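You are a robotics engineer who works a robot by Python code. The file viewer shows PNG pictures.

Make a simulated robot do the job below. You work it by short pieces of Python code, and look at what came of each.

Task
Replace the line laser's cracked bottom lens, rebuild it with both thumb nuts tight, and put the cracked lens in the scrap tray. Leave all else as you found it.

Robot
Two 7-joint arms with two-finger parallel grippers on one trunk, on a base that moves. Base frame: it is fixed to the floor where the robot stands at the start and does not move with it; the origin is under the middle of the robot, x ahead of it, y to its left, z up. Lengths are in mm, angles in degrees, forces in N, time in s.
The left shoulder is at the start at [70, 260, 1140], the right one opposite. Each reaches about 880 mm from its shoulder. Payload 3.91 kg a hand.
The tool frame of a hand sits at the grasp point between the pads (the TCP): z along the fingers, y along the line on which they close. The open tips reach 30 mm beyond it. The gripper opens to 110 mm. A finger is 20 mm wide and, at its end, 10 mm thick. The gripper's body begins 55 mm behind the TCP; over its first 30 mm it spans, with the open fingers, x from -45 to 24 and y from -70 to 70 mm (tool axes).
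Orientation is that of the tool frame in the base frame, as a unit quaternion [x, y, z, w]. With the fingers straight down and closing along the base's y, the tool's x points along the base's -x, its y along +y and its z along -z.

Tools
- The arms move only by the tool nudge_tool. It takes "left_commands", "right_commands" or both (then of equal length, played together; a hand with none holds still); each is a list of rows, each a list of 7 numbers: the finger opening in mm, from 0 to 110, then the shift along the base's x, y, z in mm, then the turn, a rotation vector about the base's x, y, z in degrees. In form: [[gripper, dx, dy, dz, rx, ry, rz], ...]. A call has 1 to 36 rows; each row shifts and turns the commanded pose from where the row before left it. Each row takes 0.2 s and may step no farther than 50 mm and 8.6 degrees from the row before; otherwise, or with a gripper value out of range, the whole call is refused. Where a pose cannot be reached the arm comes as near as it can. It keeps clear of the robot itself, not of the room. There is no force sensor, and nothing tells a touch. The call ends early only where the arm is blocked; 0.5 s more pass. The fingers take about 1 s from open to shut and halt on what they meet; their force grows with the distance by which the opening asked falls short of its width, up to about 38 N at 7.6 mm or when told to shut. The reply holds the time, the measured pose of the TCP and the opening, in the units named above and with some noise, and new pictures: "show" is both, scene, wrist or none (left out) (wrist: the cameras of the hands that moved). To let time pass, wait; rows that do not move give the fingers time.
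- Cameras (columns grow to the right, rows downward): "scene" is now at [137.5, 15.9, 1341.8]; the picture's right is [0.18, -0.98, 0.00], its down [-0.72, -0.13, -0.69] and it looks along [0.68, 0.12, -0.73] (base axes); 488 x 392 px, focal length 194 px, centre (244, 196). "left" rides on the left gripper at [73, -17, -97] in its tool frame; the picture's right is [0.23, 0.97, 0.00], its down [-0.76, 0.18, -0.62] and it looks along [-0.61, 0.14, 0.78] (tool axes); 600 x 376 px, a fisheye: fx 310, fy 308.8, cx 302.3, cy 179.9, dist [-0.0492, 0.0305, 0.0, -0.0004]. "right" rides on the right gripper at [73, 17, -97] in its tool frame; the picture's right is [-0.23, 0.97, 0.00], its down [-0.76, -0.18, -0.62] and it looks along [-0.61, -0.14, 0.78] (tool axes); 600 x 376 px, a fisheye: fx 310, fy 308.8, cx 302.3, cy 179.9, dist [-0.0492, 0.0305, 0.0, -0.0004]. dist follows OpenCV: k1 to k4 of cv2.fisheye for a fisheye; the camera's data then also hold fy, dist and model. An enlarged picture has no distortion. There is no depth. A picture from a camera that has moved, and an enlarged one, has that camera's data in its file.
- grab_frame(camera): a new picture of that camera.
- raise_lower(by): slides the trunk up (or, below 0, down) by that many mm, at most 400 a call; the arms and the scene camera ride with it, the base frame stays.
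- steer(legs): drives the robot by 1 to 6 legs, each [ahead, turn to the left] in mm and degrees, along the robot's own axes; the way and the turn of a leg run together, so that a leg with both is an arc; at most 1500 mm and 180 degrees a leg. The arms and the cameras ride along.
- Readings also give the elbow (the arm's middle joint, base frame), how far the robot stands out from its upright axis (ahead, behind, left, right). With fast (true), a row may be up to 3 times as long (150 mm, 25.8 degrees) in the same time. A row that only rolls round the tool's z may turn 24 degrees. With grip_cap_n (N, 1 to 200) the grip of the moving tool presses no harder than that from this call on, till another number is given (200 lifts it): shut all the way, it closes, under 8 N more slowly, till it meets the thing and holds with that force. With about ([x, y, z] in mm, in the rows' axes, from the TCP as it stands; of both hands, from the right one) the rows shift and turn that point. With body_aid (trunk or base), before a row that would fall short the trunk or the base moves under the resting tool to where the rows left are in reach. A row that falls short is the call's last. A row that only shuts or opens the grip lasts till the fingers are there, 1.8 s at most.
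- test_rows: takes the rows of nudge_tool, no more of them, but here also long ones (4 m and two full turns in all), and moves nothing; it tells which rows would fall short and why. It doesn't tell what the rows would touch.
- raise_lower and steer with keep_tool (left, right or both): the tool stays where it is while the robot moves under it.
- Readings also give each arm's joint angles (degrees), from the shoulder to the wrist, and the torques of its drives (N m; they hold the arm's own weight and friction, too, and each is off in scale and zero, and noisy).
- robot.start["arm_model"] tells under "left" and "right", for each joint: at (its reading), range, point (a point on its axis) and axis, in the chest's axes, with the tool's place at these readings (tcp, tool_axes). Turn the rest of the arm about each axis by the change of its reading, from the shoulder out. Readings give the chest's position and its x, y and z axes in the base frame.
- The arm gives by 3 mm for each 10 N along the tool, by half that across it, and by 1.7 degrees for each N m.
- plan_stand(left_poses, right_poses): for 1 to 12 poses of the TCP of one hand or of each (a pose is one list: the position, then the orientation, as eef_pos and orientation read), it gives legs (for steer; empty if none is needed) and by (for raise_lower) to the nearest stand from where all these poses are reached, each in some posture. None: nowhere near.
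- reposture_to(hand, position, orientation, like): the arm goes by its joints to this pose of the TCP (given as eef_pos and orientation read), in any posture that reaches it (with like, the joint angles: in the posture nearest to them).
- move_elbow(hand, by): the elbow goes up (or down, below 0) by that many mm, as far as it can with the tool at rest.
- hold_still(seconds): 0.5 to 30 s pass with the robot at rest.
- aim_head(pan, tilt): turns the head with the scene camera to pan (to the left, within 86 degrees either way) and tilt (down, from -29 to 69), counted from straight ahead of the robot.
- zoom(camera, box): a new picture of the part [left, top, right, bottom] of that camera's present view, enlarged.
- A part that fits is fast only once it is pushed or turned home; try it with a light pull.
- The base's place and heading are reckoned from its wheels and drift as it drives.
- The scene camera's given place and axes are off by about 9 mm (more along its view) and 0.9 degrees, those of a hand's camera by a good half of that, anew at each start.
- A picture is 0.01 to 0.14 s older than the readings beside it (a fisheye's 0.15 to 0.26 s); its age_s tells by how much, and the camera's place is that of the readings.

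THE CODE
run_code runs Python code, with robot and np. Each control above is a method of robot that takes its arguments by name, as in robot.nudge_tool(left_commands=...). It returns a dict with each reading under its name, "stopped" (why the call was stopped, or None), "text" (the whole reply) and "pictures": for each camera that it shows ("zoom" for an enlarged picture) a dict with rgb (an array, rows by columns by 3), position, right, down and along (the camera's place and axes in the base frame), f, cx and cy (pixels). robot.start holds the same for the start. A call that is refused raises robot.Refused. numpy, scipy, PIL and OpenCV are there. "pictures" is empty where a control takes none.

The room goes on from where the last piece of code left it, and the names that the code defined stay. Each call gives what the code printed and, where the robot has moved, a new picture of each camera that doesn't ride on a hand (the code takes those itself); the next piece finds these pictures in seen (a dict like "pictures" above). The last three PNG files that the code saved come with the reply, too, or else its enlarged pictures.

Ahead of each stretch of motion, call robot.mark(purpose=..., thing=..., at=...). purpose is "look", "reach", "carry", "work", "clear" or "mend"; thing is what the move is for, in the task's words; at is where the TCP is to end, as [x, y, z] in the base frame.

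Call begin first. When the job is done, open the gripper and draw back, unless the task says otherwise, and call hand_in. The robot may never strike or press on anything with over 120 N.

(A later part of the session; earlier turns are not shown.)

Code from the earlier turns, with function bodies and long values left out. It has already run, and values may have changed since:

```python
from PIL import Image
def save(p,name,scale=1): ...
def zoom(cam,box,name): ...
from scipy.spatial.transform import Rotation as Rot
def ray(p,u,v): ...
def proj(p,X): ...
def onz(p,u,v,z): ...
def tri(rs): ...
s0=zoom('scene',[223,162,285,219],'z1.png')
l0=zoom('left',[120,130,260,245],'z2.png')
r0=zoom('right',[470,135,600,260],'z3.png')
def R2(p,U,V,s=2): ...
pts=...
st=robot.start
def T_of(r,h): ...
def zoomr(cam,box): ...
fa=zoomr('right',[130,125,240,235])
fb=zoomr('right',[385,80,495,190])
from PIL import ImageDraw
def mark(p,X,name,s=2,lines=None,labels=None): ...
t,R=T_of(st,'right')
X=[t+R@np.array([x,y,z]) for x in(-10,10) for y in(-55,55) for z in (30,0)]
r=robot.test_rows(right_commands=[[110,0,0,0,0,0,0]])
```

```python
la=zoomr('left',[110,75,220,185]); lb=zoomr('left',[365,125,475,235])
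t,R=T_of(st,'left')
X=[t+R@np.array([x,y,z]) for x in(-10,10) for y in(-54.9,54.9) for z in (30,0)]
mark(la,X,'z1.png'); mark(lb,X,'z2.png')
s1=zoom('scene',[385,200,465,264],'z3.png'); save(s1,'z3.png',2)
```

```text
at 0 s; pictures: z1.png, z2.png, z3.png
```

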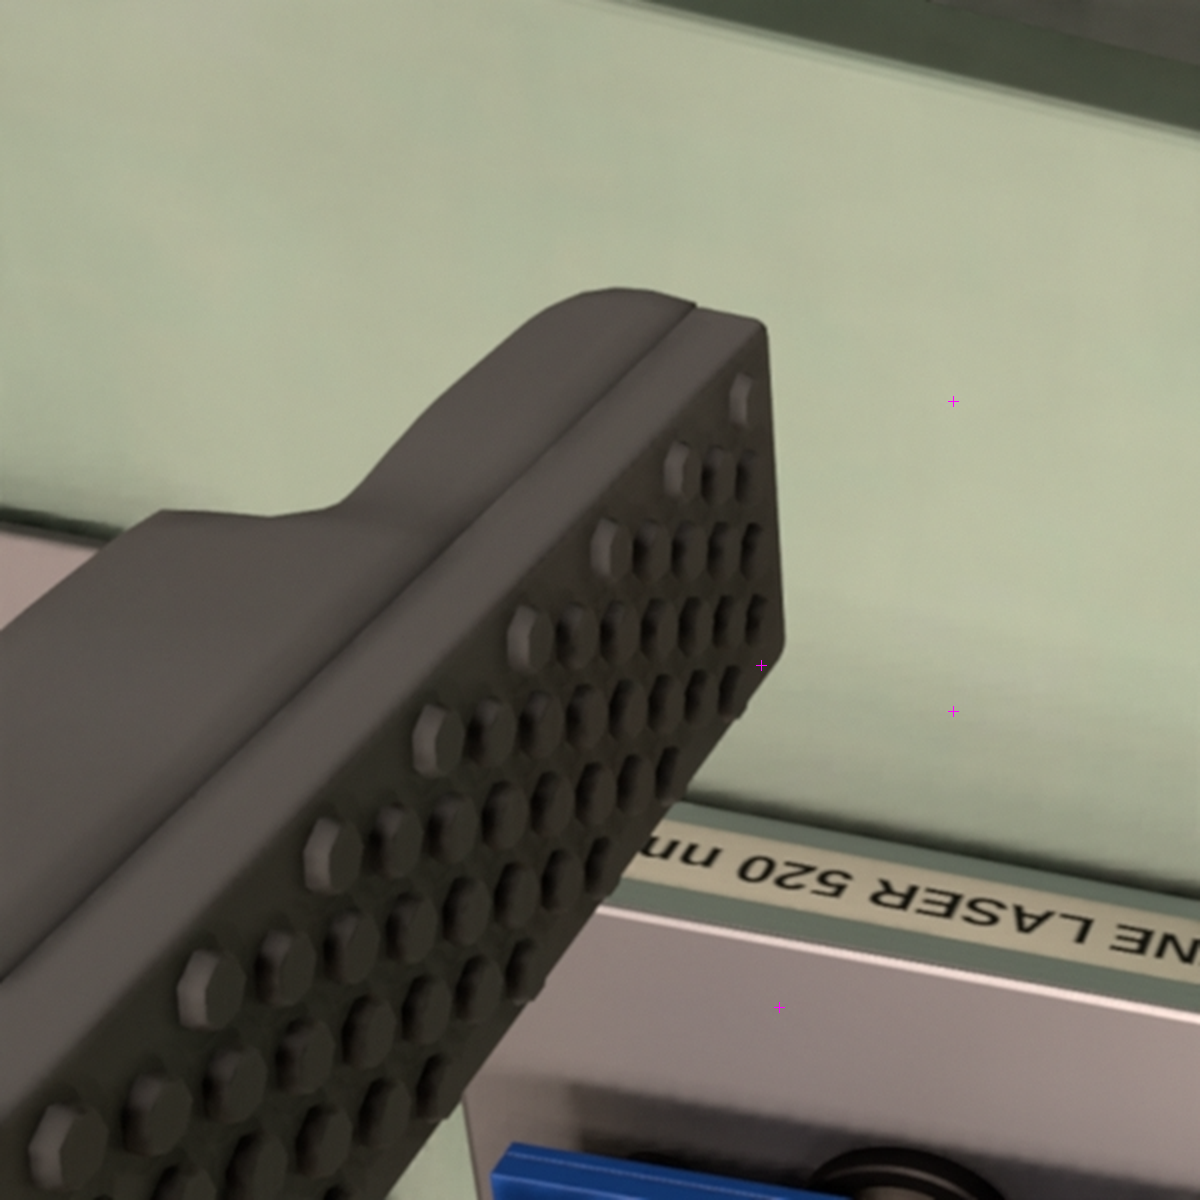

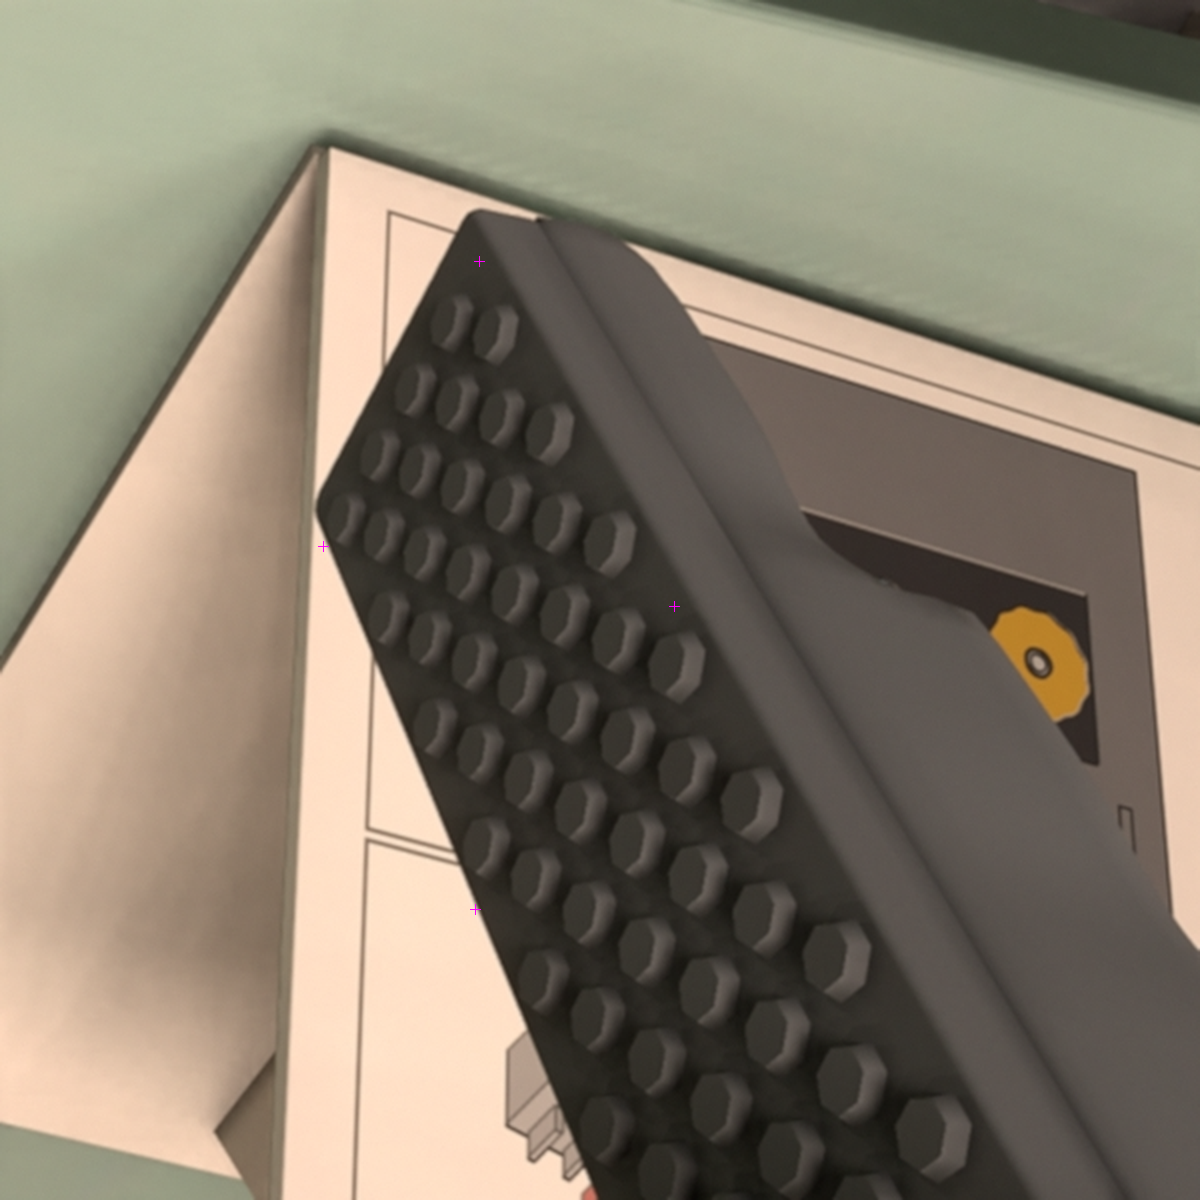

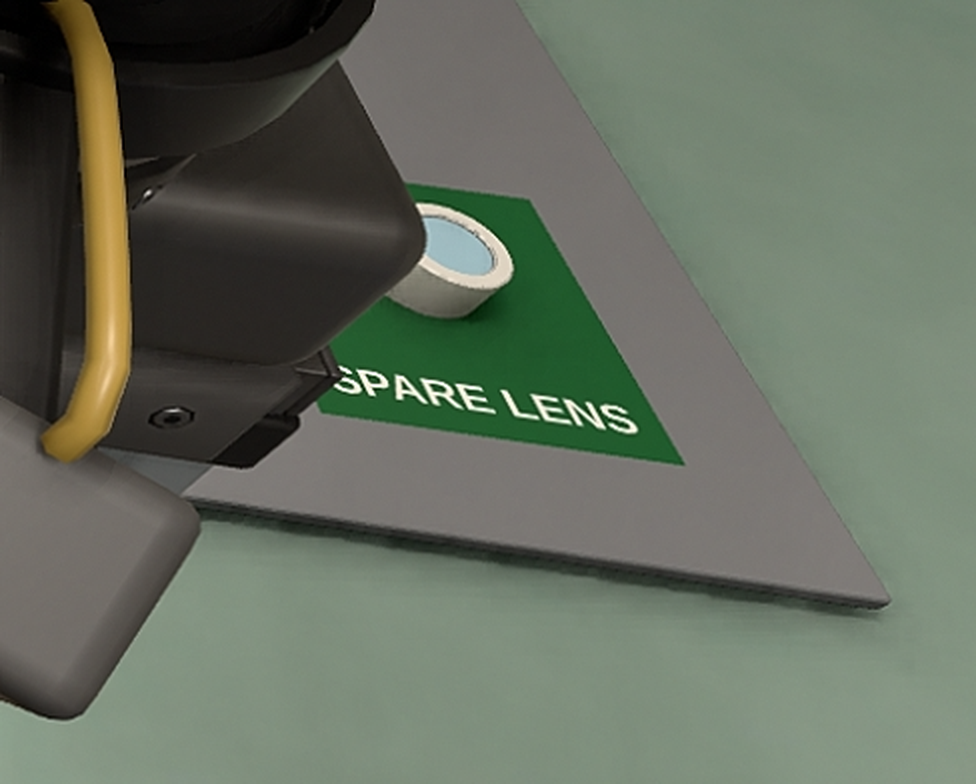

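```python
from scipy.optimize import least_squares
def orth(M):
    U,_,V=np.linalg.svd(M); return U@V
def CR(p): return orth(np.stack([p['right'],p['down'],p['along']],1).astype(float))
MR={'right':orth(np.array([[-0.2285,0.9735,0],[-0.7617,-0.180,-0.6225],[-0.6065,-0.1405,0.7826]]).T),
    'left':orth(np.array([[0.2285,0.9735,0],[-0.7617,0.180,-0.6225],[-0.6065,0.1405,0.7826]]).T)}
MT={'right':np.array([73.,17.2,-97]),'left':np.array([73.,-17.2,-97])}
def toolpose(p,h):
    R=CR(p)@MR[h].T; return np.array(p['position'])-R@MT[h],R
DEL={c:np.zeros(6) for c in('scene','left','right')}
def cor(p,D=None,extra=None):
    d=(D or DEL)[p['cam']].copy()
    if extra is not None: d=d+extra
    C=CR(p); C2=C@Rot.from_rotvec(np.radians(d[3:])).as_matrix()
    q=dict(p); q['position']=np.array(p['position'])+C@d[:3]; q['right'],q['down'],q['along']=C2.T; return q
for p in (s0,s1): p['cam']='scene'
for p in (l0,la,lb): p['cam']='left'
for p in (r0,fa,fb): p['cam']='right'
OBS=[];FOBS=[]
def ob(p,name,U,V,s=2,sig=1.5): OBS.append((p,name,(U+.5)/s-.5,(V+.5)/s-.5,sig/s))
def fob(p,sx,sy,w,U,V,s=2,sig=2.5): FOBS.append((p,sx,sy,w,(U+.5)/s-.5,(V+.5)/s-.5,sig/s))
for k,v in pts.items():
    for a in v: ob(a[0],k,a[1],a[2])
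fob(fa,1,-1,110,738,240);fob(fa,-1,-1,110,886,512);fob(fb,1,1,110,225,328);fob(fb,-1,1,110,226,615)
fob(la,1,-1,110,766,321);fob(la,-1,-1,110,785,648);fob(lb,1,1,110,475,206);fob(lb,-1,1,110,315,509)
P={};FG=np.array([10.,0.3,30.])
def BA(verbose=True):
    global DEL,P,FG
    names=sorted({o[1] for o in OBS if sum(q[1]==o[1] for q in OBS)>1})
    X0=[tri([ray(cor(o[0]),o[2],o[3]) for o in OBS if o[1]==n])[0] for n in names]
    x0=np.concatenate([DEL['scene'],DEL['left'],DEL['right'],FG,np.ravel(X0)])
    def f(x,det=False):
        D={'scene':x[:6],'left':x[6:12],'right':x[12:18]}; g=x[18:21]; X=dict(zip(names,x[21:].reshape(-1,3)))
        res=[];lab=[];cache={}
        def cc(p):
            if id(p) not in cache: cache[id(p)]=cor(p,D)
            return cache[id(p)]
        for p,n,u,v,sg in OBS:
            if n in X: res.append((proj(cc(p),X[n])[0]-[u,v])/sg);lab.append((p['cam'],n))
        for p,sx,sy,w,u,v,sg in FOBS:
            t,R=toolpose(p,p['cam'])
            res.append((proj(cc(p),t+R@[sx*g[0],sy*(w/2+g[1]),g[2]])[0]-[u,v])/sg);lab.append((p['cam'],('f',sx,sy,w)))
        if det: return lab,res
        res+= [x[:3]/6,x[3:6]/.6,x[6:9]/4,x[9:12]/.4,x[12:15]/4,x[15:18]/.4,(g-[10,.3,30])/[.5,.5,.3]]
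        return np.concatenate(res)
    s=least_squares(f,x0,loss='soft_l1',f_scale=2)
    x=s.x; DEL={'scene':x[:6],'left':x[6:12],'right':x[12:18]};FG=x[18:21];P=dict(zip(names,x[21:].reshape(-1,3)))
    if verbose:
        print(DEL,FG)
        for n in names: print(n,P[n].round(1))
        lab,res=f(x,True); print([(l,r.round(1)) for l,r in zip(lab,res) if np.abs(r).max()>1.5])
np.set_printoptions(precision=2,suppress=True)
BA()
```

```text
{'scene': array([ 1.73,  0.03, -2.11, -0.72,  0.2 , -0.54]), 'left': array([3.75, 2.  , 9.68, 0.16, 0.03, 0.36]), 'right': array([-0.07,  1.47, -5.72, -0.41,  0.26,  0.46])} [ 9.61  0.34 30.01]
baseBFL [522.8 126.4 850.5]
baseTFL [523.4 125.9 879.6]
blackBFL [557.7 110.4 936.1]
blackTFL [557.2 110.4 943.6]
blackTFR [556.8   3.2 943.2]
blueBFL [557.  110.6 896.7]
blueTFL [557.7 110.9 903.4]
blueTFR [557.4   2.8 902.4]
nutL [577.3  96.8 957.4]
redBFL [557.4 110.6 916.3]
redTFL [557.8 110.9 923.2]
[(('scene', 'blueTFL'), array([-0.1,  1.8]))]
at 0 s; pictures: none, as the robot has not moved
```

```python
def Z(p,U,V,z,s=2): return onz(cor(p),(U+.5)/s-.5,(V+.5)/s-.5,z)
print('nutL',Z(s0,331,155,957.4),'nutR',Z(s0,695,205,957.4),'edges',Z(s0,273,163,957.4),Z(s0,391,160,957.4))
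print('black rear R',Z(s0,759,205,943.4),'centre',Z(s0,509,229,943.4), 'base TFR',Z(s0,762,646,879.6),'TRR',Z(s0,802,317,879.6))
print('fin',Z(s0,758,380,879.6),Z(s0,758,353,890),Z(s0,767,287,890))
print('spare',Z(s1,456,247,867),'mat corner',Z(s1,890,601,853))
S=dict(st['pictures']['scene']);S['cam']='scene'
for n,(u,v) in dict(matFL=(284,223),matRL=(287,161),matFR=(457,249),sheetFR=(168,221),sheetFL=(58,191),sheetRR=(193,183),tableRear=(250,135),tableFront=(250,247)).items(): print(n,Z(S,u,v,850,1))
print('tray bottom corner',Z(r0,1120,658,850),'tray top near', Z(r0,848,835,880),Z(r0,930,905,880),'sheet rear',Z(r0,878,499,850))
for z in (1050,1100,1150): print('sheet TL',Z(S,44,96,z,1), Z(S,128,108,z,1))
AM=st['arm_model']
def fk(h,q):
    m=AM[h]; T=np.eye(4); pts=[]
    for i in range(7):
        a=np.array(m['axis'][i]);p=np.array(m['point'][i]);R=Rot.from_rotvec(a/np.linalg.norm(a)*np.radians(q[i]-m['at'][i])).as_matrix()
        pts.append(T[:3,:3]@p+T[:3,3])
        A=np.eye(4);A[:3,:3]=R;A[:3,3]=p-R@p;T=T@A
    return T[:3,:3]@np.array(m['tcp'])+T[:3,3],T[:3,:3]@np.array(m['tool_axes']).T,np.array(pts)
for yaw in (0,-90,-180,-270,-300,-330):
    r=robot.test_rows(right_commands=[[45,220,164,0,0,0,yaw/2],[45,0,0,-50,0,0,yaw/2]]); print(yaw,r['text'])
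```

```text
nutL [577.31  96.74 957.4 ] nutR [576.32  16.42 957.4 ] edges [572.23 108.72 957.4 ] [578.21  83.49 957.4 ]
black rear R [595.05   2.41 943.4 ] centre [576.36  56.31 943.4 ] base TFR [521.17 -11.96 879.6 ] TRR [628.43 -13.35 879.6 ]
fin [604.24  -4.35 879.6 ] [602.88  -3.2  890.  ] [626.38  -3.51 890.  ]
spare [ 573.66 -457.38  867.  ] mat corner [ 497.26 -526.45  853.  ]
matFL [496.21 -48.56 850.  ]
matRL [811.65 -46.76 850.  ]
matFR [ 499.29 -527.46  850.  ]
sheetFR [436.25 302.67 850.  ]
sheetFL [482.83 734.72 850.  ]
sheetRR [611.46 287.81 850.  ]
tableRear [984.91 137.35 850.  ]
tableFront [397.14  40.87 850.  ]
tray bottom corner [720.81 400.67 850.  ] tray top near [752.94 313.49 880.  ] [807.92 364.88 880.  ] sheet rear [623.46 285.03 850.  ]
sheet TL [ 765.76  902.99 1050.  ] [ 733.99  532.41 1050.  ]
sheet TL [ 658.47  751.43 1100.  ] [ 632.11  444.03 1100.  ]
sheet TL [ 551.18  599.88 1150.  ] [ 530.24  355.65 1150.  ]
0 every row is in reach
-90 every row is in reach
-180 every row is in reach
-270 every row is in reach
-300 every row is in reach
-330 every row is in reach
at 0 s; pictures: scene
```

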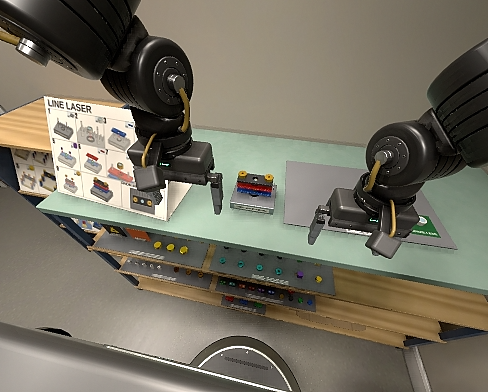

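```python
R0=Rot.from_quat([0,1,0,0])
def Ryaw(y): return Rot.from_euler('z',y,degrees=True)*R0
CMD={h:dict(p=np.array(st[h+'_eef_pos'],float),yaw=0.,g=110.) for h in('left','right')}
LOG=[];LAST={'r':st}
def rep(r,h):
    t,R=T_of(r,h); e=(Rot.from_matrix(R)*Ryaw(CMD[h]['yaw']).inv()).as_rotvec(degrees=True)
    print(h,'t',r['t'],'stop',r['stopped'],'cmd',CMD[h]['p'].round(1),round(CMD[h]['yaw'],1),'| err',(t-CMD[h]['p']).round(1),e.round(2),'w',r[h+'_gripper_width'])
    print('   q',r[h+'_joint angles'],'tq',r[h+'_joint torques'],'chest',r['chest position'])
def ease(n,k=2):
    v=np.ones(n)
    for i in range(min(k,n//2)):
        v[i]=v[-1-i]=(i+1)/(k+1)
    return np.cumsum(v)/v.sum()
def plan(h,way,v=35,w=8.3,k=2,start=None):
    # way: list of (pos,yaw,grip); one flowing path through the points
    c=start or CMD[h]; K=[np.r_[c['p'],c['yaw'],c['g']]]
    for p,y,g in way:
        K.append(np.r_[K[-1][:3] if p is None else p,K[-1][3] if y is None else y,K[-1][4] if g is None else g])
    K=np.array(K); D=np.diff(K,axis=0)
    vs=np.broadcast_to(v,len(D))
    L=np.maximum(np.maximum(np.linalg.norm(D[:,:3],axis=1)/vs,np.abs(D[:,3])/w),1e-3); s=np.r_[0,np.cumsum(L)]
    n=max(1,int(np.ceil(s[-1])))
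    while np.diff(np.r_[0,ease(n,k)]).max()*s[-1]>1.0001: n+=1
    u=ease(n,k)*s[-1]; Q=np.stack([np.interp(u,s,K[:,j]) for j in range(5)],1)
    d=np.diff(np.vstack([K[0],Q]),axis=0)
    rows=[[float(Q[i,4]),*map(float,d[i,:3]),0.,0.,float(d[i,3])] for i in range(n)]
    return rows,dict(p=K[-1,:3].copy(),yaw=float(K[-1,3]),g=float(K[-1,4]))
def run(h,rows,end,quiet=False,**kw):
    for i in range(0,len(rows),36):
        r=robot.nudge_tool(**{h+'_commands':rows[i:i+36]},**kw)
        if r['stopped']: print('STOPPED',r['text']); break
    CMD[h]=end; LOG.append((h,dict(end),{k:v for k,v in r.items() if k!='pictures'})); LAST['r']=r
    if not quiet: rep(r,h)
    return r
def go(h,way,v=35,w=8.3,k=2,quiet=False,**kw):
    rows,end=plan(h,way,v,w,k); return run(h,rows,end,quiet,**kw)
def grab(c):
    p=dict(robot.grab_frame(camera=c)['pictures'][c]);p['cam']=c;return p
def zm(c,box):
    p=dict(robot.zoom(camera=c,box=[int(round(b)) for b in box])['pictures']['zoom']);p['cam']=c;return p
def zat(c,X,half,full=None):
    f=full or grab(c); u,v=proj(cor(f),X)[0]; H,W=f['rgb'].shape[:2]
    hx=half; hy=half*(H/W if c=='scene' else 1)
    u=min(max(u,hx),W-hx); v=min(max(v,hy),H-hy)
    return zm(c,[u-hx,v-hy,u+hx,v+hy])
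robot.mark(purpose='reach',thing='right thumb nut',at=[576.3,16.4,976])
r=go('right',[([576.3,16.4,1035],-150,50)])
print(r['text'])
f1=grab('right'); save(f1,'z1.png',2)
print(toolpose(f1,'right')[0])
a1=zat('right',[576.5,45,940],95,f1); mark(cor(a1),[P['nutL'],[576.3,16.4,957.4]]+[P[k] for k in P],'z2.png')
```

```text
right t 4.6 stop None cmd [ 576.3   16.4 1035. ] -150.0 | err [ 0.8 -0.7  0.7] [0.05 0.25 0.38] w 49.8
   q [120.1, -11.9, -119.0, 60.7, -73.9, 42.9, -49.3] tq [14.95, 6.01, 6.2, -3.43, 0.24, 0.01, -0.17] chest [0.4, 1.3, 1138.9]
t: 4.6
left_eef_pos: [352.1, 161.0, 1084.8]
left_orientation: [-0.001, 1.0, -0.001, 0.0]
left_gripper_width: 109.8
left_joint angles: [150.0, 22.8, -119.7, 134.9, -48.4, 36.6, -158.7]
left_joint torques: [11.57, -0.84, 4.36, -4.59, 0.11, 0.04, -0.05]
left_elbow: [263.6, 380.0, 1446.5]
right_eef_pos: [577.1, 15.7, 1035.7]
right_orientation: [0.965, 0.262, -0.002, -0.001]
right_gripper_width: 49.8
right_joint angles: [120.1, -11.9, -119.0, 60.7, -73.9, 42.9, -49.3]
right_joint torques: [14.95, 6.01, 6.2, -3.43, 0.24, 0.01, -0.17]
right_elbow: [391.7, -156.7, 1311.0]
right joints allow a turn about the tool's z of: [220.0, -150.0]
trunk travel left (down, up): [-650.0, 290.0]
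robot x, y, heading: [2.4, 1.1, 0.1]
stands out: [675.0, 284.0, 459.0, 327.0]
chest position: [0.4, 1.3, 1138.9]
chest axes: [[1.0, 0.0, -0.0002], [0.0, 1.0, -0.0001], [0.0002, 0.0001, 1.0]]
head pan, tilt: [10.3, 46.7]
[ 575.29   16.93 1035.28]
at 5 s; pictures: scene, z1.png, z2.png
```

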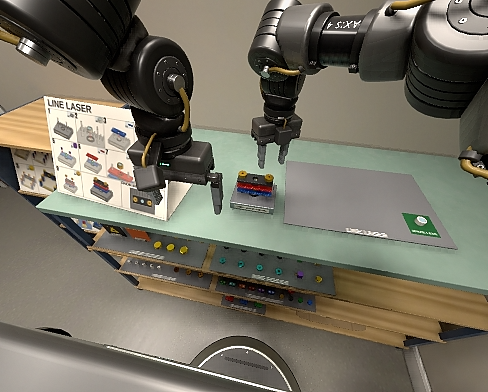

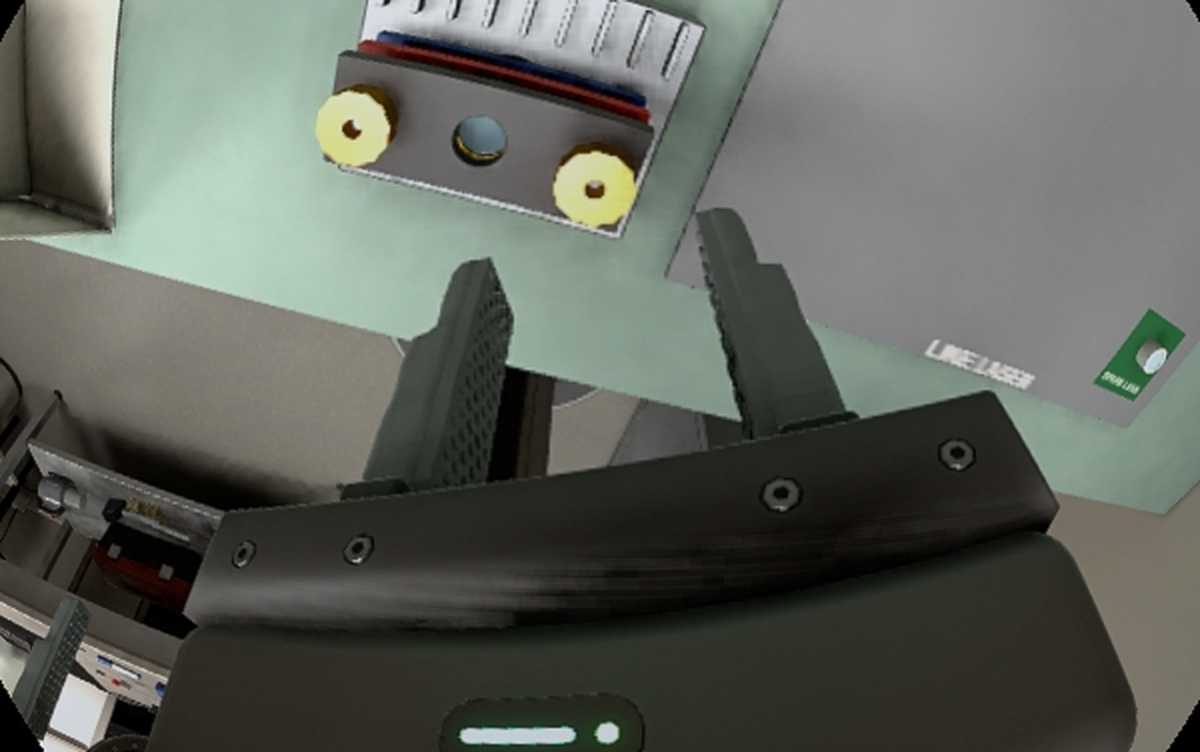

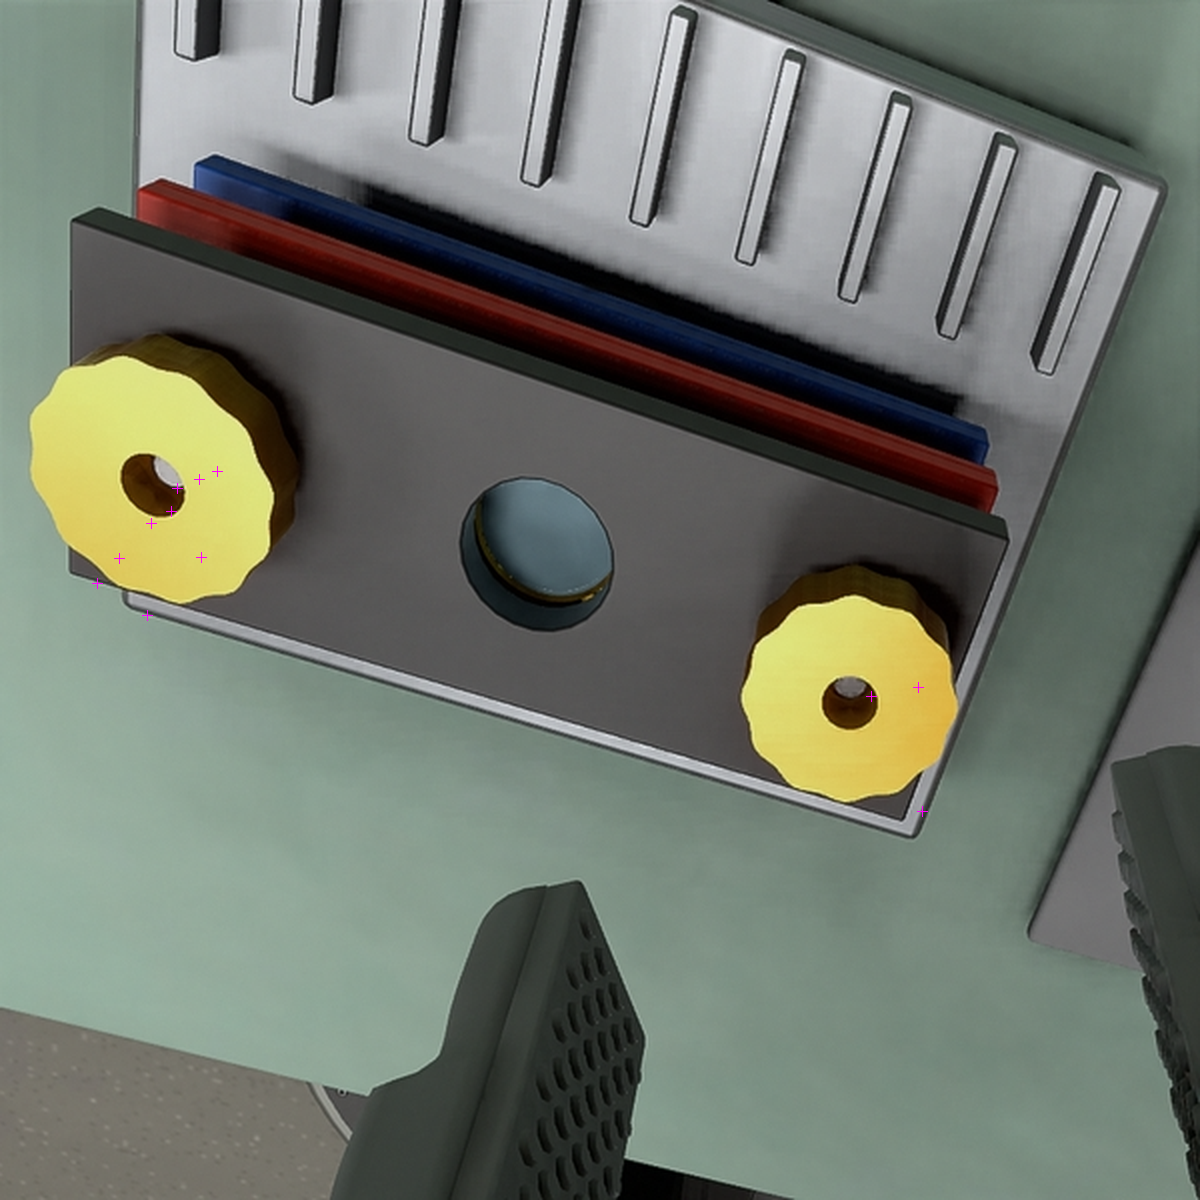

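```python
def cmp(f,r,h):
    t,R=T_of(r,h); t2,R2_=toolpose(f,h)
    print('pic-read world',(t2-t).round(2),'tool',(R.T@(t2-t)).round(2),'rot',Rot.from_matrix(R2_@R.T).as_rotvec(degrees=True).round(2))
for h in('left','right'): cmp(st['pictures'][h],st,h)
cmp(f1,r,'right'); cmp(a1,r,'right'); cmp(grab('right'),r,'right'); cmp(grab('left'),r,'left')
for n,(U,V) in dict(nutL=(153,485.5),nutR=(850,702.5),blackTRL=(73,219),blackTRR=(1008,540),blackTFL=(70,572),blackTFR=(903,821),hole=(537,554),baseTRR=(1167,185),baseTFR=(916,839),baseTFL=(123,608),matFL=(1027,937)).items(): ob(a1,n,U,V)
for n,(U,V) in dict(nutR=(695,205),blackTRR=(759,205),hole=(509,229),baseTRR=(802,317),baseTFR=(762,646)).items(): ob(s0,n,U,V)
fob(a1,1,-1,49.8,579,880);fob(a1,-1,-1,49.8,646,1039);fob(a1,1,1,49.8,1111,764)
BA()
```

```text
pic-read world [-0.69 -1.03  1.33] tool [ 0.69 -1.03 -1.33] rot [ 0.05  0.04 -0.05]
pic-read world [ 0.23  0.28 -1.34] tool [-0.23  0.28  1.34] rot [0.07 0.05 0.05]
pic-read world [-1.81  1.23 -0.42] tool [-0.94 -1.98  0.43] rot [ 0.04  0.16 -0.12]
pic-read world [-1.81  1.23 -0.42] tool [-0.94 -1.98  0.43] rot [ 0.04  0.16 -0.12]
pic-read world [-1.81  1.23 -0.42] tool [-0.94 -1.98  0.43] rot [ 0.04  0.16 -0.12]
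pic-read world [-0.69 -0.92  1.43] tool [ 0.69 -0.92 -1.43] rot [ 0.06  0.04 -0.06]
{'scene': array([-3.53, -1.95, -0.15, -0.67,  0.56, -0.45]), 'left': array([ 3.  ,  0.56,  9.21, -0.45,  0.3 ,  0.3 ]), 'right': array([-1.14,  0.36, -6.03, -0.83,  0.62,  0.6 ])} [ 9.64  0.43 30.  ]
baseBFL [524.2 128.  852.8]
baseTFL [524.3 127.4 882.2]
baseTFR [521.4  -9.8 882.9]
baseTRR [628.9 -12.1 882.2]
blackBFL [558.3 111.8 938.6]
blackTFL [558.4 112.  945.7]
blackTFR [556.    5.5 946.6]
blackTRR [595.    4.5 946.1]
blueBFL [558.  112.1 899.1]
blueTFL [558.7 112.4 905.9]
blueTFR [558.3   4.8 904.8]
hole [577.   58.3 945.8]
nutL [577.8  98.1 959.9]
nutR [575.9  18.6 960.4]
redBFL [558.2 112.1 918.7]
redTFL [558.6 112.3 925.6]
[(('right', 'baseTFL'), array([0.9, 1.9])), (('left', 'blackTFL'), array([1.7, 1.2])), (('scene', 'blueTFL'), array([-0.1,  1.7])), (('right', ('f', 1, -1, 49.8)), array([ 1.8, -0.4]))]
at 5 s; pictures: none, as the robot has not moved
```

```python
for p in (l0,la,lb,r0,fa,fb): p['rd']=T_of(st,p['cam'])
for p in (f1,a1): p['rd']=T_of(r,'right')
_grab,_zm=grab,zm
def grab(c):
    p=_grab(c)
    if c!='scene': p['rd']=T_of(LAST['r'],c)
    return p
def zm(c,box):
    p=_zm(c,box)
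    if c!='scene': p['rd']=T_of(LAST['r'],c)
    return p
r=go('right',[([576.3,17.5,1008],-262,46)])
f2=grab('right'); save(f2,'z1.png',2); cmp(f2,r,'right')
a2=zat('right',[576.5,50,945],70,f2); mark(cor(a2),[P[k] for k in P],'z2.png')
```

```text
right t 8.3 stop None cmd [ 576.3   17.5 1008. ] -262.0 | err [0.5 0.8 1.2] [0.08 0.09 0.03] w 45.8
   q [117.8, -11.2, -118.9, 63.2, -71.3, 39.6, 65.8] tq [14.91, 5.7, 7.05, -3.11, 0.15, 0.08, -0.17] chest [0.4, 1.3, 1138.9]
pic-read world [ 0.47 -0.52 -0.35] tool [ 0.58 -0.4   0.35] rot [ 0.04 -0.1   0.06]
at 8 s; pictures: scene, z1.png, z2.png
```

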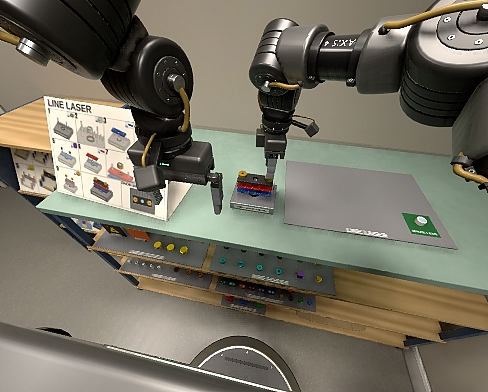

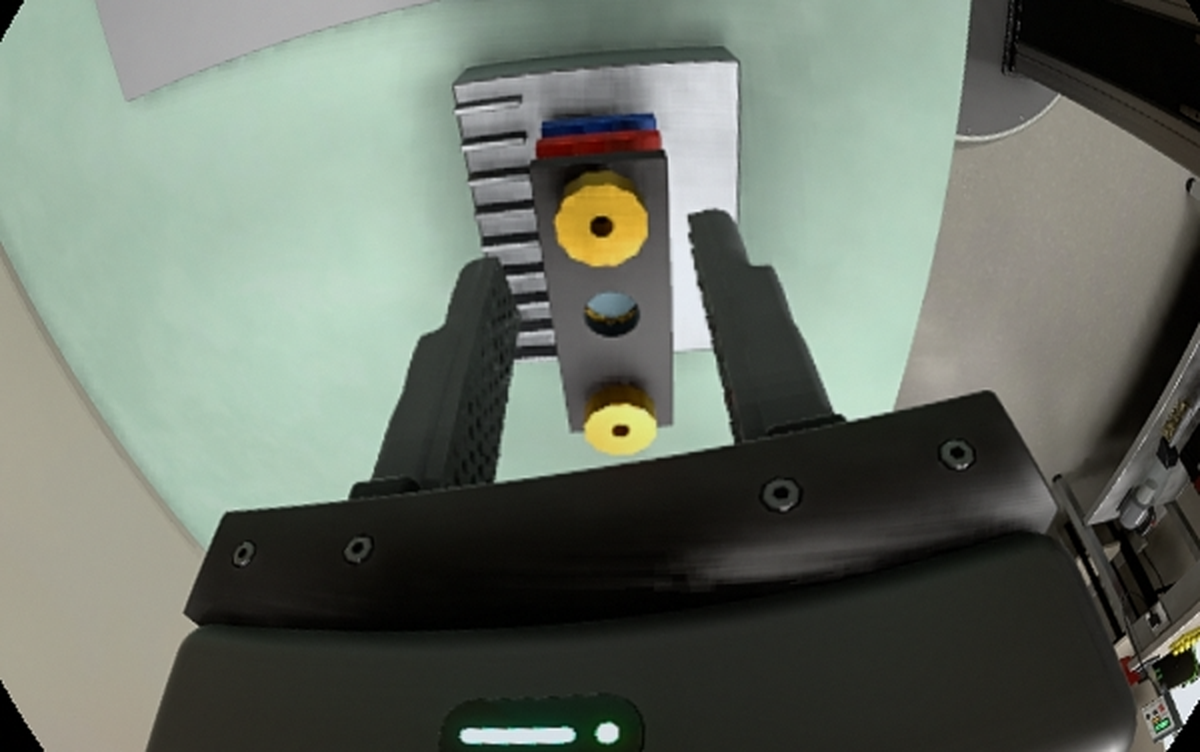

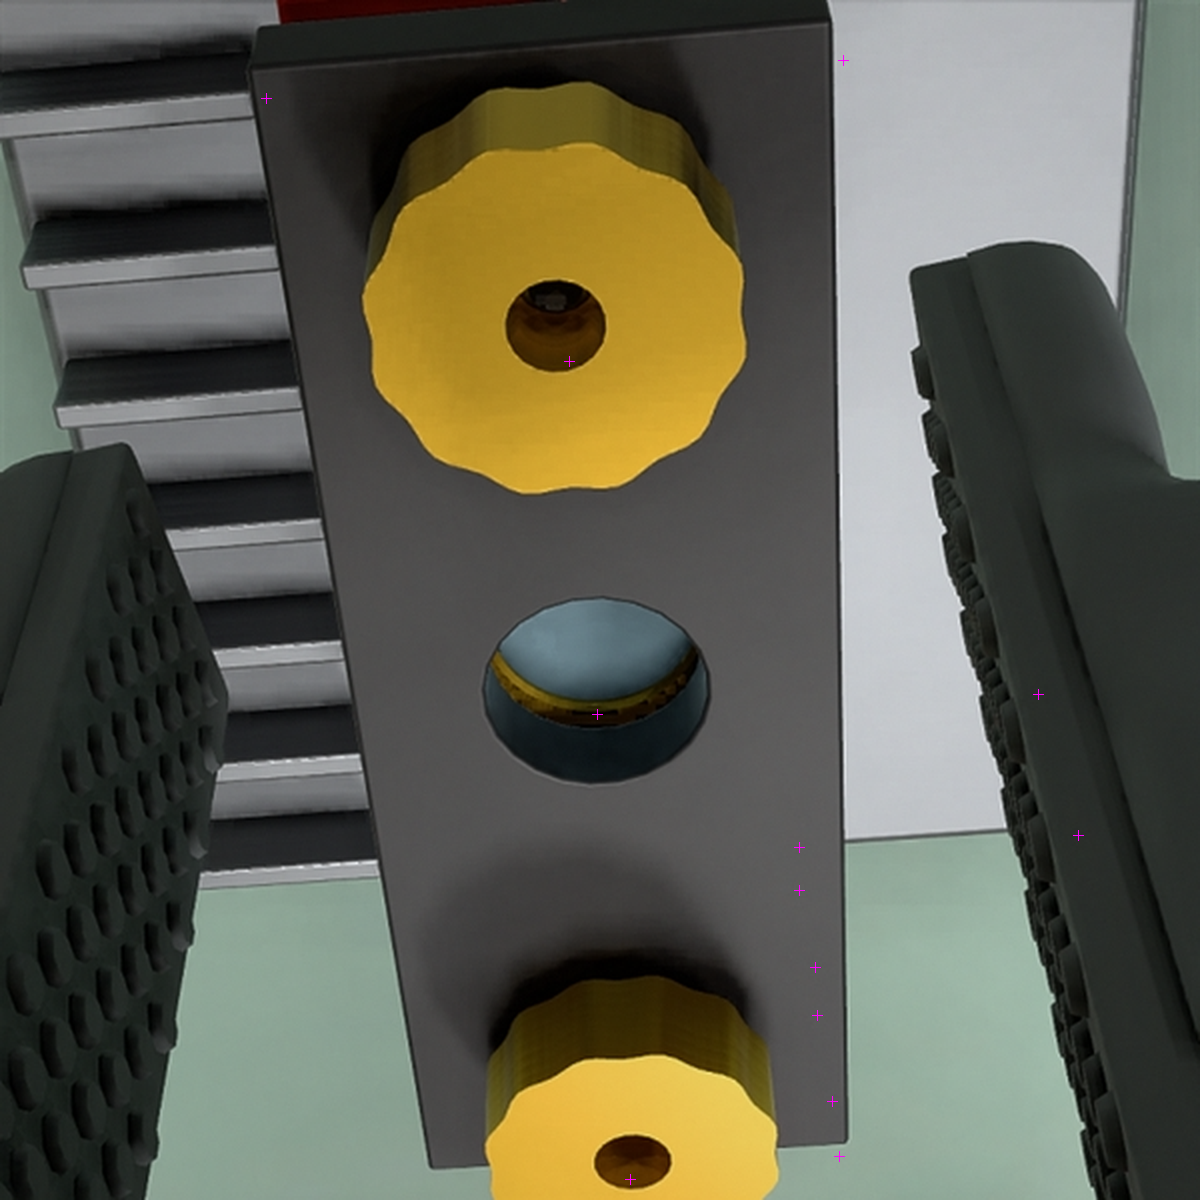

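```python
for n,(U,V) in dict(nutR=(555.5,326),nutL=(633,1161),hole=(597,690),blackTRR=(251,71),blackTFR=(831,22),blackTRL=(429,1168),blackTFL=(847,1141)).items(): ob(a2,n,U,V)
ob(f2,'baseTRR',453,86,sig=1.5); ob(f2,'baseTFR',740,61,sig=1.5)
fob(a2,1,-1,45.8,127,441);fob(a2,-1,-1,45.8,230,700);fob(a2,1,1,45.8,909,269)
MODE={'m':'pic'}
def toolpose(p,h,mode=None):
    if (mode or MODE['m'])=='read' and 'rd' in p: return p['rd']
    R=CR(p)@MR[h].T; return np.array(p['position'])-R@MT[h],R
def cor(p,D=None,extra=None):
    h=p['cam']; d=(D or DEL)[h].copy()
    if h=='scene': C=CR(p);o=np.array(p['position'])
    else:
        t,R=toolpose(p,h); C=R@MR[h]; o=t+R@MT[h]
    C2=C@Rot.from_rotvec(np.radians(d[3:])).as_matrix()
    q=dict(p); q['position']=o+C@d[:3]; q['right'],q['down'],q['along']=C2.T; return q
for m in('read','pic'):
    MODE['m']=m; print('=====',m); BA()
```

```text
===== read
{'scene': array([-1.33,  3.83, -2.88, -0.34,  0.38, -0.82]), 'left': array([3.62, 1.89, 9.56, 0.11, 0.08, 0.35]), 'right': array([-0.72,  0.71, -4.97, -0.62,  0.43,  0.15])} [ 9.64  0.35 30.01]
baseBFL [523.7 127.7 849.3]
baseTFL [524.  127.4 878.9]
baseTFR [522.  -11.  879.2]
baseTRR [630.8 -12.4 879.1]
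blackBFL [558.  111.8 935.7]
blackTFL [557.6 112.2 943.1]
blackTFR [556.6   4.4 943.4]
blackTRL [597.5 112.  942.7]
blackTRR [596.1   3.9 943.9]
blueBFL [557.6 111.9 896. ]
blueTFL [558.3 112.3 902.8]
blueTFR [559.    3.9 901.1]
hole [576.9  58.  942.9]
nutL [577.3  98.3 957.2]
nutR [576.6  17.8 957.9]
redBFL [557.9 112.  915.7]
redTFL [558.3 112.3 922.7]
[(('right', 'baseTFL'), array([1.2, 2. ])), (('left', 'blackTFL'), array([1.8, 0.5])), (('left', 'blackTFR'), array([-3.7, -1. ])), (('scene', 'blueTFL'), array([0.1, 1.9])), (('right', 'nutL'), array([-0.8,  1.9])), (('right', 'blackTRL'), array([-2.2,  2.1])), (('right', 'blackTRR'), array([-1.8,  0.3])), (('right', 'blackTFL'), array([1.1, 3.7])), (('right', 'hole'), array([-0.7,  2.1])), (('right', 'baseTFL'), array([ 3.8, -0.1])), (('right', 'nutL'), array([-2.1, -0.5])), (('right', 'hole'), array([-1.5, -0.4])), (('right', 'blackTRL'), array([-2.2, -1.3])), (('right', 'blackTFL'), array([-2.4, -0.1])), (('right', 'baseTRR'), array([-0.8, -1.9])), (('right', ('f', -1, -1, 110)), array([-0.9, -1.7])), (('right', ('f', 1, 1, 110)), array([5. , 1.1])), (('right', ('f', -1, 1, 110)), array([4.1, 3.8])), (('right', ('f', 1, -1, 49.8)), array([ 2.7, -1. ])), (('right', ('f', 1, -1, 45.8)), array([ 3.9, -1.2])), (('right', ('f', -1, -1, 45.8)), array([ 2.7, -1. ])), (('right', ('f', 1, 1, 45.8)), array([2.5, 0.8]))]
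===== pic
{'scene': array([ 0.31,  3.15,  0.82, -0.37,  0.3 , -0.66]), 'left': array([ 3.75,  1.35, 11.08, -0.02,  0.01,  0.32]), 'right': array([-0.63,  0.75, -2.86, -0.52,  0.66,  0.58])} [ 9.46 -0.27 29.96]
baseBFL [523.  126.7 851.5]
baseTFL [523.7 126.3 880.2]
baseTFR [521.2 -10.8 880.7]
baseTRR [628.4 -12.5 881.2]
blackBFL [557.8 110.8 936.4]
blackTFL [557.4 110.8 943.5]
blackTFR [556.2   4.2 944.1]
blackTRL [596.6 110.1 943.2]
blackTRR [594.9   3.6 944.7]
blueBFL [557.  110.9 897.3]
blueTFL [557.8 111.3 904. ]
blueTFR [557.4   3.7 903.1]
hole [576.2  57.1 943.5]
nutL [576.8  96.9 957.6]
nutR [575.9  17.4 958.2]
redBFL [557.5 111.  916.7]
redTFL [557.9 111.3 923.6]
[(('scene', 'blueTFL'), array([-0.1,  1.8])), (('right', 'nutR'), array([ 3.7, -4.1])), (('right', 'blackTRR'), array([ 2.4, -2.8])), (('right', 'blackTFR'), array([ 2.6, -4.6])), (('right', 'hole'), array([ 1.9, -0.6])), (('scene', 'blackTRR'), array([-0.2, -1.6])), (('right', 'nutR'), array([1.8, 0.6])), (('right', 'nutL'), array([0.1, 1.7])), (('right', 'blackTRR'), array([2.1, 0.2])), (('right', 'blackTFL'), array([-1.5,  2. ])), (('right', 'baseTRR'), array([-0.2, -1.6])), (('right', ('f', 1, -1, 110)), array([-8.2,  2. ])), (('right', ('f', -1, -1, 110)), array([-7.8,  0.6])), (('right', ('f', 1, 1, 110)), array([-1.1, -1.8])), (('right', ('f', 1, 1, 49.8)), array([-3.9, -0.5])), (('right', ('f', 1, 1, 45.8)), array([-5.9,  0. ]))]
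at 8 s; pictures: none, as the robot has not moved
```

```python
VC={}
def vkey(p): return (p['cam'],)+tuple(np.round(p['position'],1))+tuple(np.round(p['right'],3))
def toolpose(p,h,mode=None,V=None):
    m=mode or MODE['m']
    R=CR(p)@MR[h].T; t=np.array(p['position'])-R@MT[h]
    if m=='read' and 'rd' in p: t=p['rd'][0]
    if m=='mid' and 'rd' in p: t=(t+p['rd'][0])/2
    if mode is None:
        e=(VC if V is None else V).get(vkey(p))
        if e is not None: t=t+e[:3]; R=Rot.from_rotvec(np.radians(e[3:])).as_matrix()@R
    return t,R
def cor(p,D=None,V=None):
    h=p['cam']; d=(D or DEL)[h]
    if h=='scene': C=CR(p);o=np.array(p['position'])
    else:
        t,R=toolpose(p,h,None,V); C=R@MR[h]; o=t+R@MT[h]
    C2=C@Rot.from_rotvec(np.radians(d[3:])).as_matrix()
    q=dict(p); q['position']=o+C@d[:3]; q['right'],q['down'],q['along']=C2.T; return q
def BA(verbose=True,st_=0.8,sr_=0.12,show=None):
    global DEL,P,FG,VC
    names=sorted({o[1] for o in OBS if sum(q[1]==o[1] for q in OBS)>1})
    views={}
    for o in OBS:
        if o[0]['cam']!='scene' and o[1] in names: views[vkey(o[0])]=o[0]
    vk=list(views); nv=len(vk)
    X0=[P[n] if n in P else tri([ray(cor(o[0]),o[2],o[3]) for o in OBS if o[1]==n])[0] for n in names]
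    x0=np.concatenate([DEL['scene'],DEL['left'],DEL['right'],FG,np.ravel([VC.get(k,np.zeros(6)) for k in vk]),np.ravel(X0)])
    G={}
    for p,n,u,v,sg in OBS:
        if n in names: G.setdefault(id(p),[p,[],[]]); G[id(p)][1].append(names.index(n)); G[id(p)][2].append([u,v,sg])
    GF={}
    for p,sx,sy,w,u,v,sg in FOBS: GF.setdefault(id(p),[p,[]]); GF[id(p)][1].append([sx,sy,w,u,v,sg])
    def f(x,det=False):
        D={'scene':x[:6],'left':x[6:12],'right':x[12:18]}; g=x[18:21]; E=x[21:21+6*nv].reshape(-1,6); V=dict(zip(vk,E)); X=x[21+6*nv:].reshape(-1,3)
        res=[];lab=[]
        for p,ii,uv in G.values():
            uv=np.array(uv); res.append((proj(cor(p,D,V),X[ii])-uv[:,:2])/uv[:,2:]); lab+=[(p['cam'],names[i]) for i in ii]
        for p,a in GF.values():
            a=np.array(a); t,R=toolpose(p,p['cam'],None,V)
            Y=np.stack([a[:,0]*g[0],a[:,1]*(a[:,2]/2+g[1]),np.full(len(a),g[2])],1)
            res.append((proj(cor(p,D,V),t+Y@R.T)-a[:,3:5])/a[:,5:]); lab+=[(p['cam'],tuple(b[:3])) for b in a.tolist()]
        res=np.vstack(res)
        if det: return lab,res
        return np.concatenate([res.ravel(),x[:3]/6,x[3:6]/.6,x[6:9]/4,x[9:12]/.4,x[12:15]/4,x[15:18]/.4,(g-[10,.3,30])/[.5,.5,.3],E[:,:3].ravel()/st_,E[:,3:].ravel()/sr_])
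    s=least_squares(f,x0,loss='soft_l1',f_scale=2,x_scale='jac',ftol=1e-6)
    x=s.x; DEL={'scene':x[:6],'left':x[6:12],'right':x[12:18]};FG=x[18:21];VC=dict(zip(vk,x[21:21+6*nv].reshape(-1,6)));P=dict(zip(names,x[21+6*nv:].reshape(-1,3)))
    if verbose:
        print('cost',round(s.cost,1),DEL,FG)
        for k in vk:
            p=views[k];h=p['cam'];t=toolpose(p,h)[0]
            print(h,t.round(1),'fit-pic',(t-toolpose(p,h,'pic')[0]).round(2),'fit-read',(t-p['rd'][0]).round(2),'rot',VC[k][3:].round(2))
        print({n:P[n].round(1).tolist() for n in (show or names)})
        lab,res=f(x,True); print([(l,r.round(1)) for l,r in zip(lab,res) if np.abs(r).max()>2])
for m in('read','pic','mid'):
    MODE['m']=m; print('=====',m); BA()
```

```text
===== read
cost 32.5 {'scene': array([ 0.73,  0.97, -2.85, -0.41,  0.28, -0.62]), 'left': array([ 4.57,  1.05,  8.48, -0.31, -0.26,  0.25]), 'right': array([ 0.04,  1.25, -6.68, -0.52,  0.24,  0.46])} [ 9.7   0.73 30.01]
left [ 351.2  161.3 1085.7] fit-pic [ 0.02  1.39 -0.61] fit-read [-0.67  0.36  0.72] rot [ 0.02 -0.02 -0.02]
right [ 358.8 -145.7 1026.1] fit-pic [ 0.4  -0.18  1.29] fit-read [ 0.63  0.1  -0.04] rot [ 0.04 -0.02 -0.08]
right [ 576.2   15.  1035. ] fit-pic [ 0.94 -1.91 -0.3 ] fit-read [-0.88 -0.68 -0.72] rot [-0.06  0.03  0.41]
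right [ 577.8   18.5 1009.2] fit-pic [0.52 0.71 0.37] fit-read [0.99 0.2  0.02] rot [-0.01 -0.03 -0.2 ]
{'baseBFL': [524.3, 126.9, 852.3], 'baseTFL': [524.7, 126.6, 881.5], 'baseTFR': [522.5, -11.5, 881.6], 'baseTRR': [630.7, -13.1, 881.6], 'blackBFL': [559.1, 110.9, 937.9], 'blackTFL': [558.8, 111.0, 945.2], 'blackTFR': [557.1, 3.6, 945.8], 'blackTRL': [598.5, 110.1, 945.5], 'blackTRR': [596.5, 3.0, 945.8], 'blueBFL': [558.5, 111.0, 898.5], 'blueTFL': [559.2, 111.4, 905.2], 'blueTFR': [558.3, 3.2, 904.9], 'hole': [577.7, 57.0, 945.1], 'nutL': [578.3, 96.9, 959.5], 'nutR': [577.1, 17.0, 959.9], 'redBFL': [558.8, 111.1, 918.0], 'redTFL': [559.2, 111.4, 925.0]}
[]
===== pic
cost 32.3 {'scene': array([ 0.87,  0.92, -2.88, -0.46,  0.26, -0.59]), 'left': array([ 4.03,  1.24,  8.51, -0.22, -0.06,  0.29]), 'right': array([-0.07,  1.28, -6.77, -0.51,  0.28,  0.48])} [ 9.69  0.74 30.01]
left [ 350.7  160.4 1086.5] fit-pic [-0.49  0.55  0.18] fit-read [-1.18 -0.48  1.51] rot [ 0.03 -0.01  0.  ]
right [ 359.  -145.5 1025.1] fit-pic [0.55 0.06 0.34] fit-read [ 0.78  0.34 -1.  ] rot [ 0.07 -0.03 -0.07]
right [ 575.4   15.  1034.6] fit-pic [ 0.09 -1.97 -0.66] fit-read [-1.72 -0.74 -1.07] rot [-0.05  0.01  0.38]
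right [ 577.2   18.5 1008.9] fit-pic [-0.1   0.76  0.07] fit-read [ 0.37  0.25 -0.28] rot [-0.01 -0.01 -0.22]
{'baseBFL': [523.7, 126.9, 852.2], 'baseTFL': [524.1, 126.4, 881.5], 'baseTFR': [521.9, -11.5, 881.5], 'baseTRR': [630.0, -13.1, 881.5], 'blackBFL': [558.5, 110.8, 937.9], 'blackTFL': [558.2, 110.9, 945.2], 'blackTFR': [556.5, 3.6, 945.8], 'blackTRL': [597.8, 109.9, 945.5], 'blackTRR': [595.8, 3.0, 945.8], 'blueBFL': [557.9, 111.0, 898.5], 'blueTFL': [558.6, 111.3, 905.2], 'blueTFR': [557.7, 3.2, 904.8], 'hole': [577.1, 56.9, 945.1], 'nutL': [577.7, 96.8, 959.4], 'nutR': [576.5, 16.9, 959.9], 'redBFL': [558.2, 111.0, 918.0], 'redTFL': [558.6, 111.3, 925.0]}
[]
===== mid
cost 31.5 {'scene': array([ 0.77,  0.97, -2.86, -0.43,  0.27, -0.61]), 'left': array([ 4.29,  1.14,  8.51, -0.27, -0.15,  0.27]), 'right': array([-0.02,  1.26, -6.71, -0.52,  0.26,  0.47])} [ 9.69  0.73 30.01]
left [ 351.   160.9 1086.1] fit-pic [-0.25  0.99 -0.22] fit-read [-0.93 -0.04  1.11] rot [ 0.02 -0.02 -0.01]
right [ 358.9 -145.6 1025.6] fit-pic [ 0.46 -0.05  0.81] fit-read [ 0.69  0.23 -0.53] rot [ 0.06 -0.03 -0.07]
right [ 575.8   15.  1034.8] fit-pic [ 0.53 -1.89 -0.48] fit-read [-1.29 -0.66 -0.9 ] rot [-0.06  0.02  0.4 ]
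right [ 577.5   18.5 1009.1] fit-pic [0.2  0.76 0.22] fit-read [ 0.67  0.24 -0.13] rot [-0.01 -0.02 -0.21]
{'baseBFL': [524.0, 126.9, 852.2], 'baseTFL': [524.4, 126.5, 881.4], 'baseTFR': [522.2, -11.5, 881.5], 'baseTRR': [630.3, -13.1, 881.5], 'blackBFL': [558.8, 110.9, 937.9], 'blackTFL': [558.5, 111.0, 945.2], 'blackTFR': [556.8, 3.7, 945.8], 'blackTRL': [598.1, 110.0, 945.5], 'blackTRR': [596.1, 3.0, 945.8], 'blueBFL': [558.2, 111.0, 898.5], 'blueTFL': [558.9, 111.4, 905.2], 'blueTFR': [558.0, 3.2, 904.8], 'hole': [577.4, 57.0, 945.1], 'nutL': [578.0, 96.9, 959.4], 'nutR': [576.8, 17.0, 959.8], 'redBFL': [558.5, 111.1, 918.0], 'redTFL': [558.9, 111.4, 925.0]}
[]
at 8 s; pictures: none, as the robot has not moved
```

```python
r=go('right',[([575.8,16.2,977.5],-345,38)])
f3=grab('right'); cmp(f3,r,'right')
a3=zat('right',[576.8,17,950],62,f3); mark(cor(a3),[P[k] for k in P],'z2.png'); save(f3,'z1.png',2)
s2=zm('scene',[223,162,285,219]); save(s2,'z3.png',2)
```

```text
right t 11.1 stop None cmd [575.8  16.2 977.5] -345.0 | err [0.8 0.2 2. ] [ 0.01 -0.11  0.29] w 39.1
   q [113.3, -10.0, -115.7, 64.1, -73.0, 33.5, 148.7] tq [15.2, 4.46, 6.71, -2.31, 0.34, 0.05, -0.17] chest [0.2, 1.4, 1139.4]
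pic-read world [-0.17  0.75 -0.8 ] tool [-0.03  0.77  0.8 ] rot [-0.13  0.11 -0.05]
at 11 s; pictures: scene, z2.png, z1.png, z3.png
```

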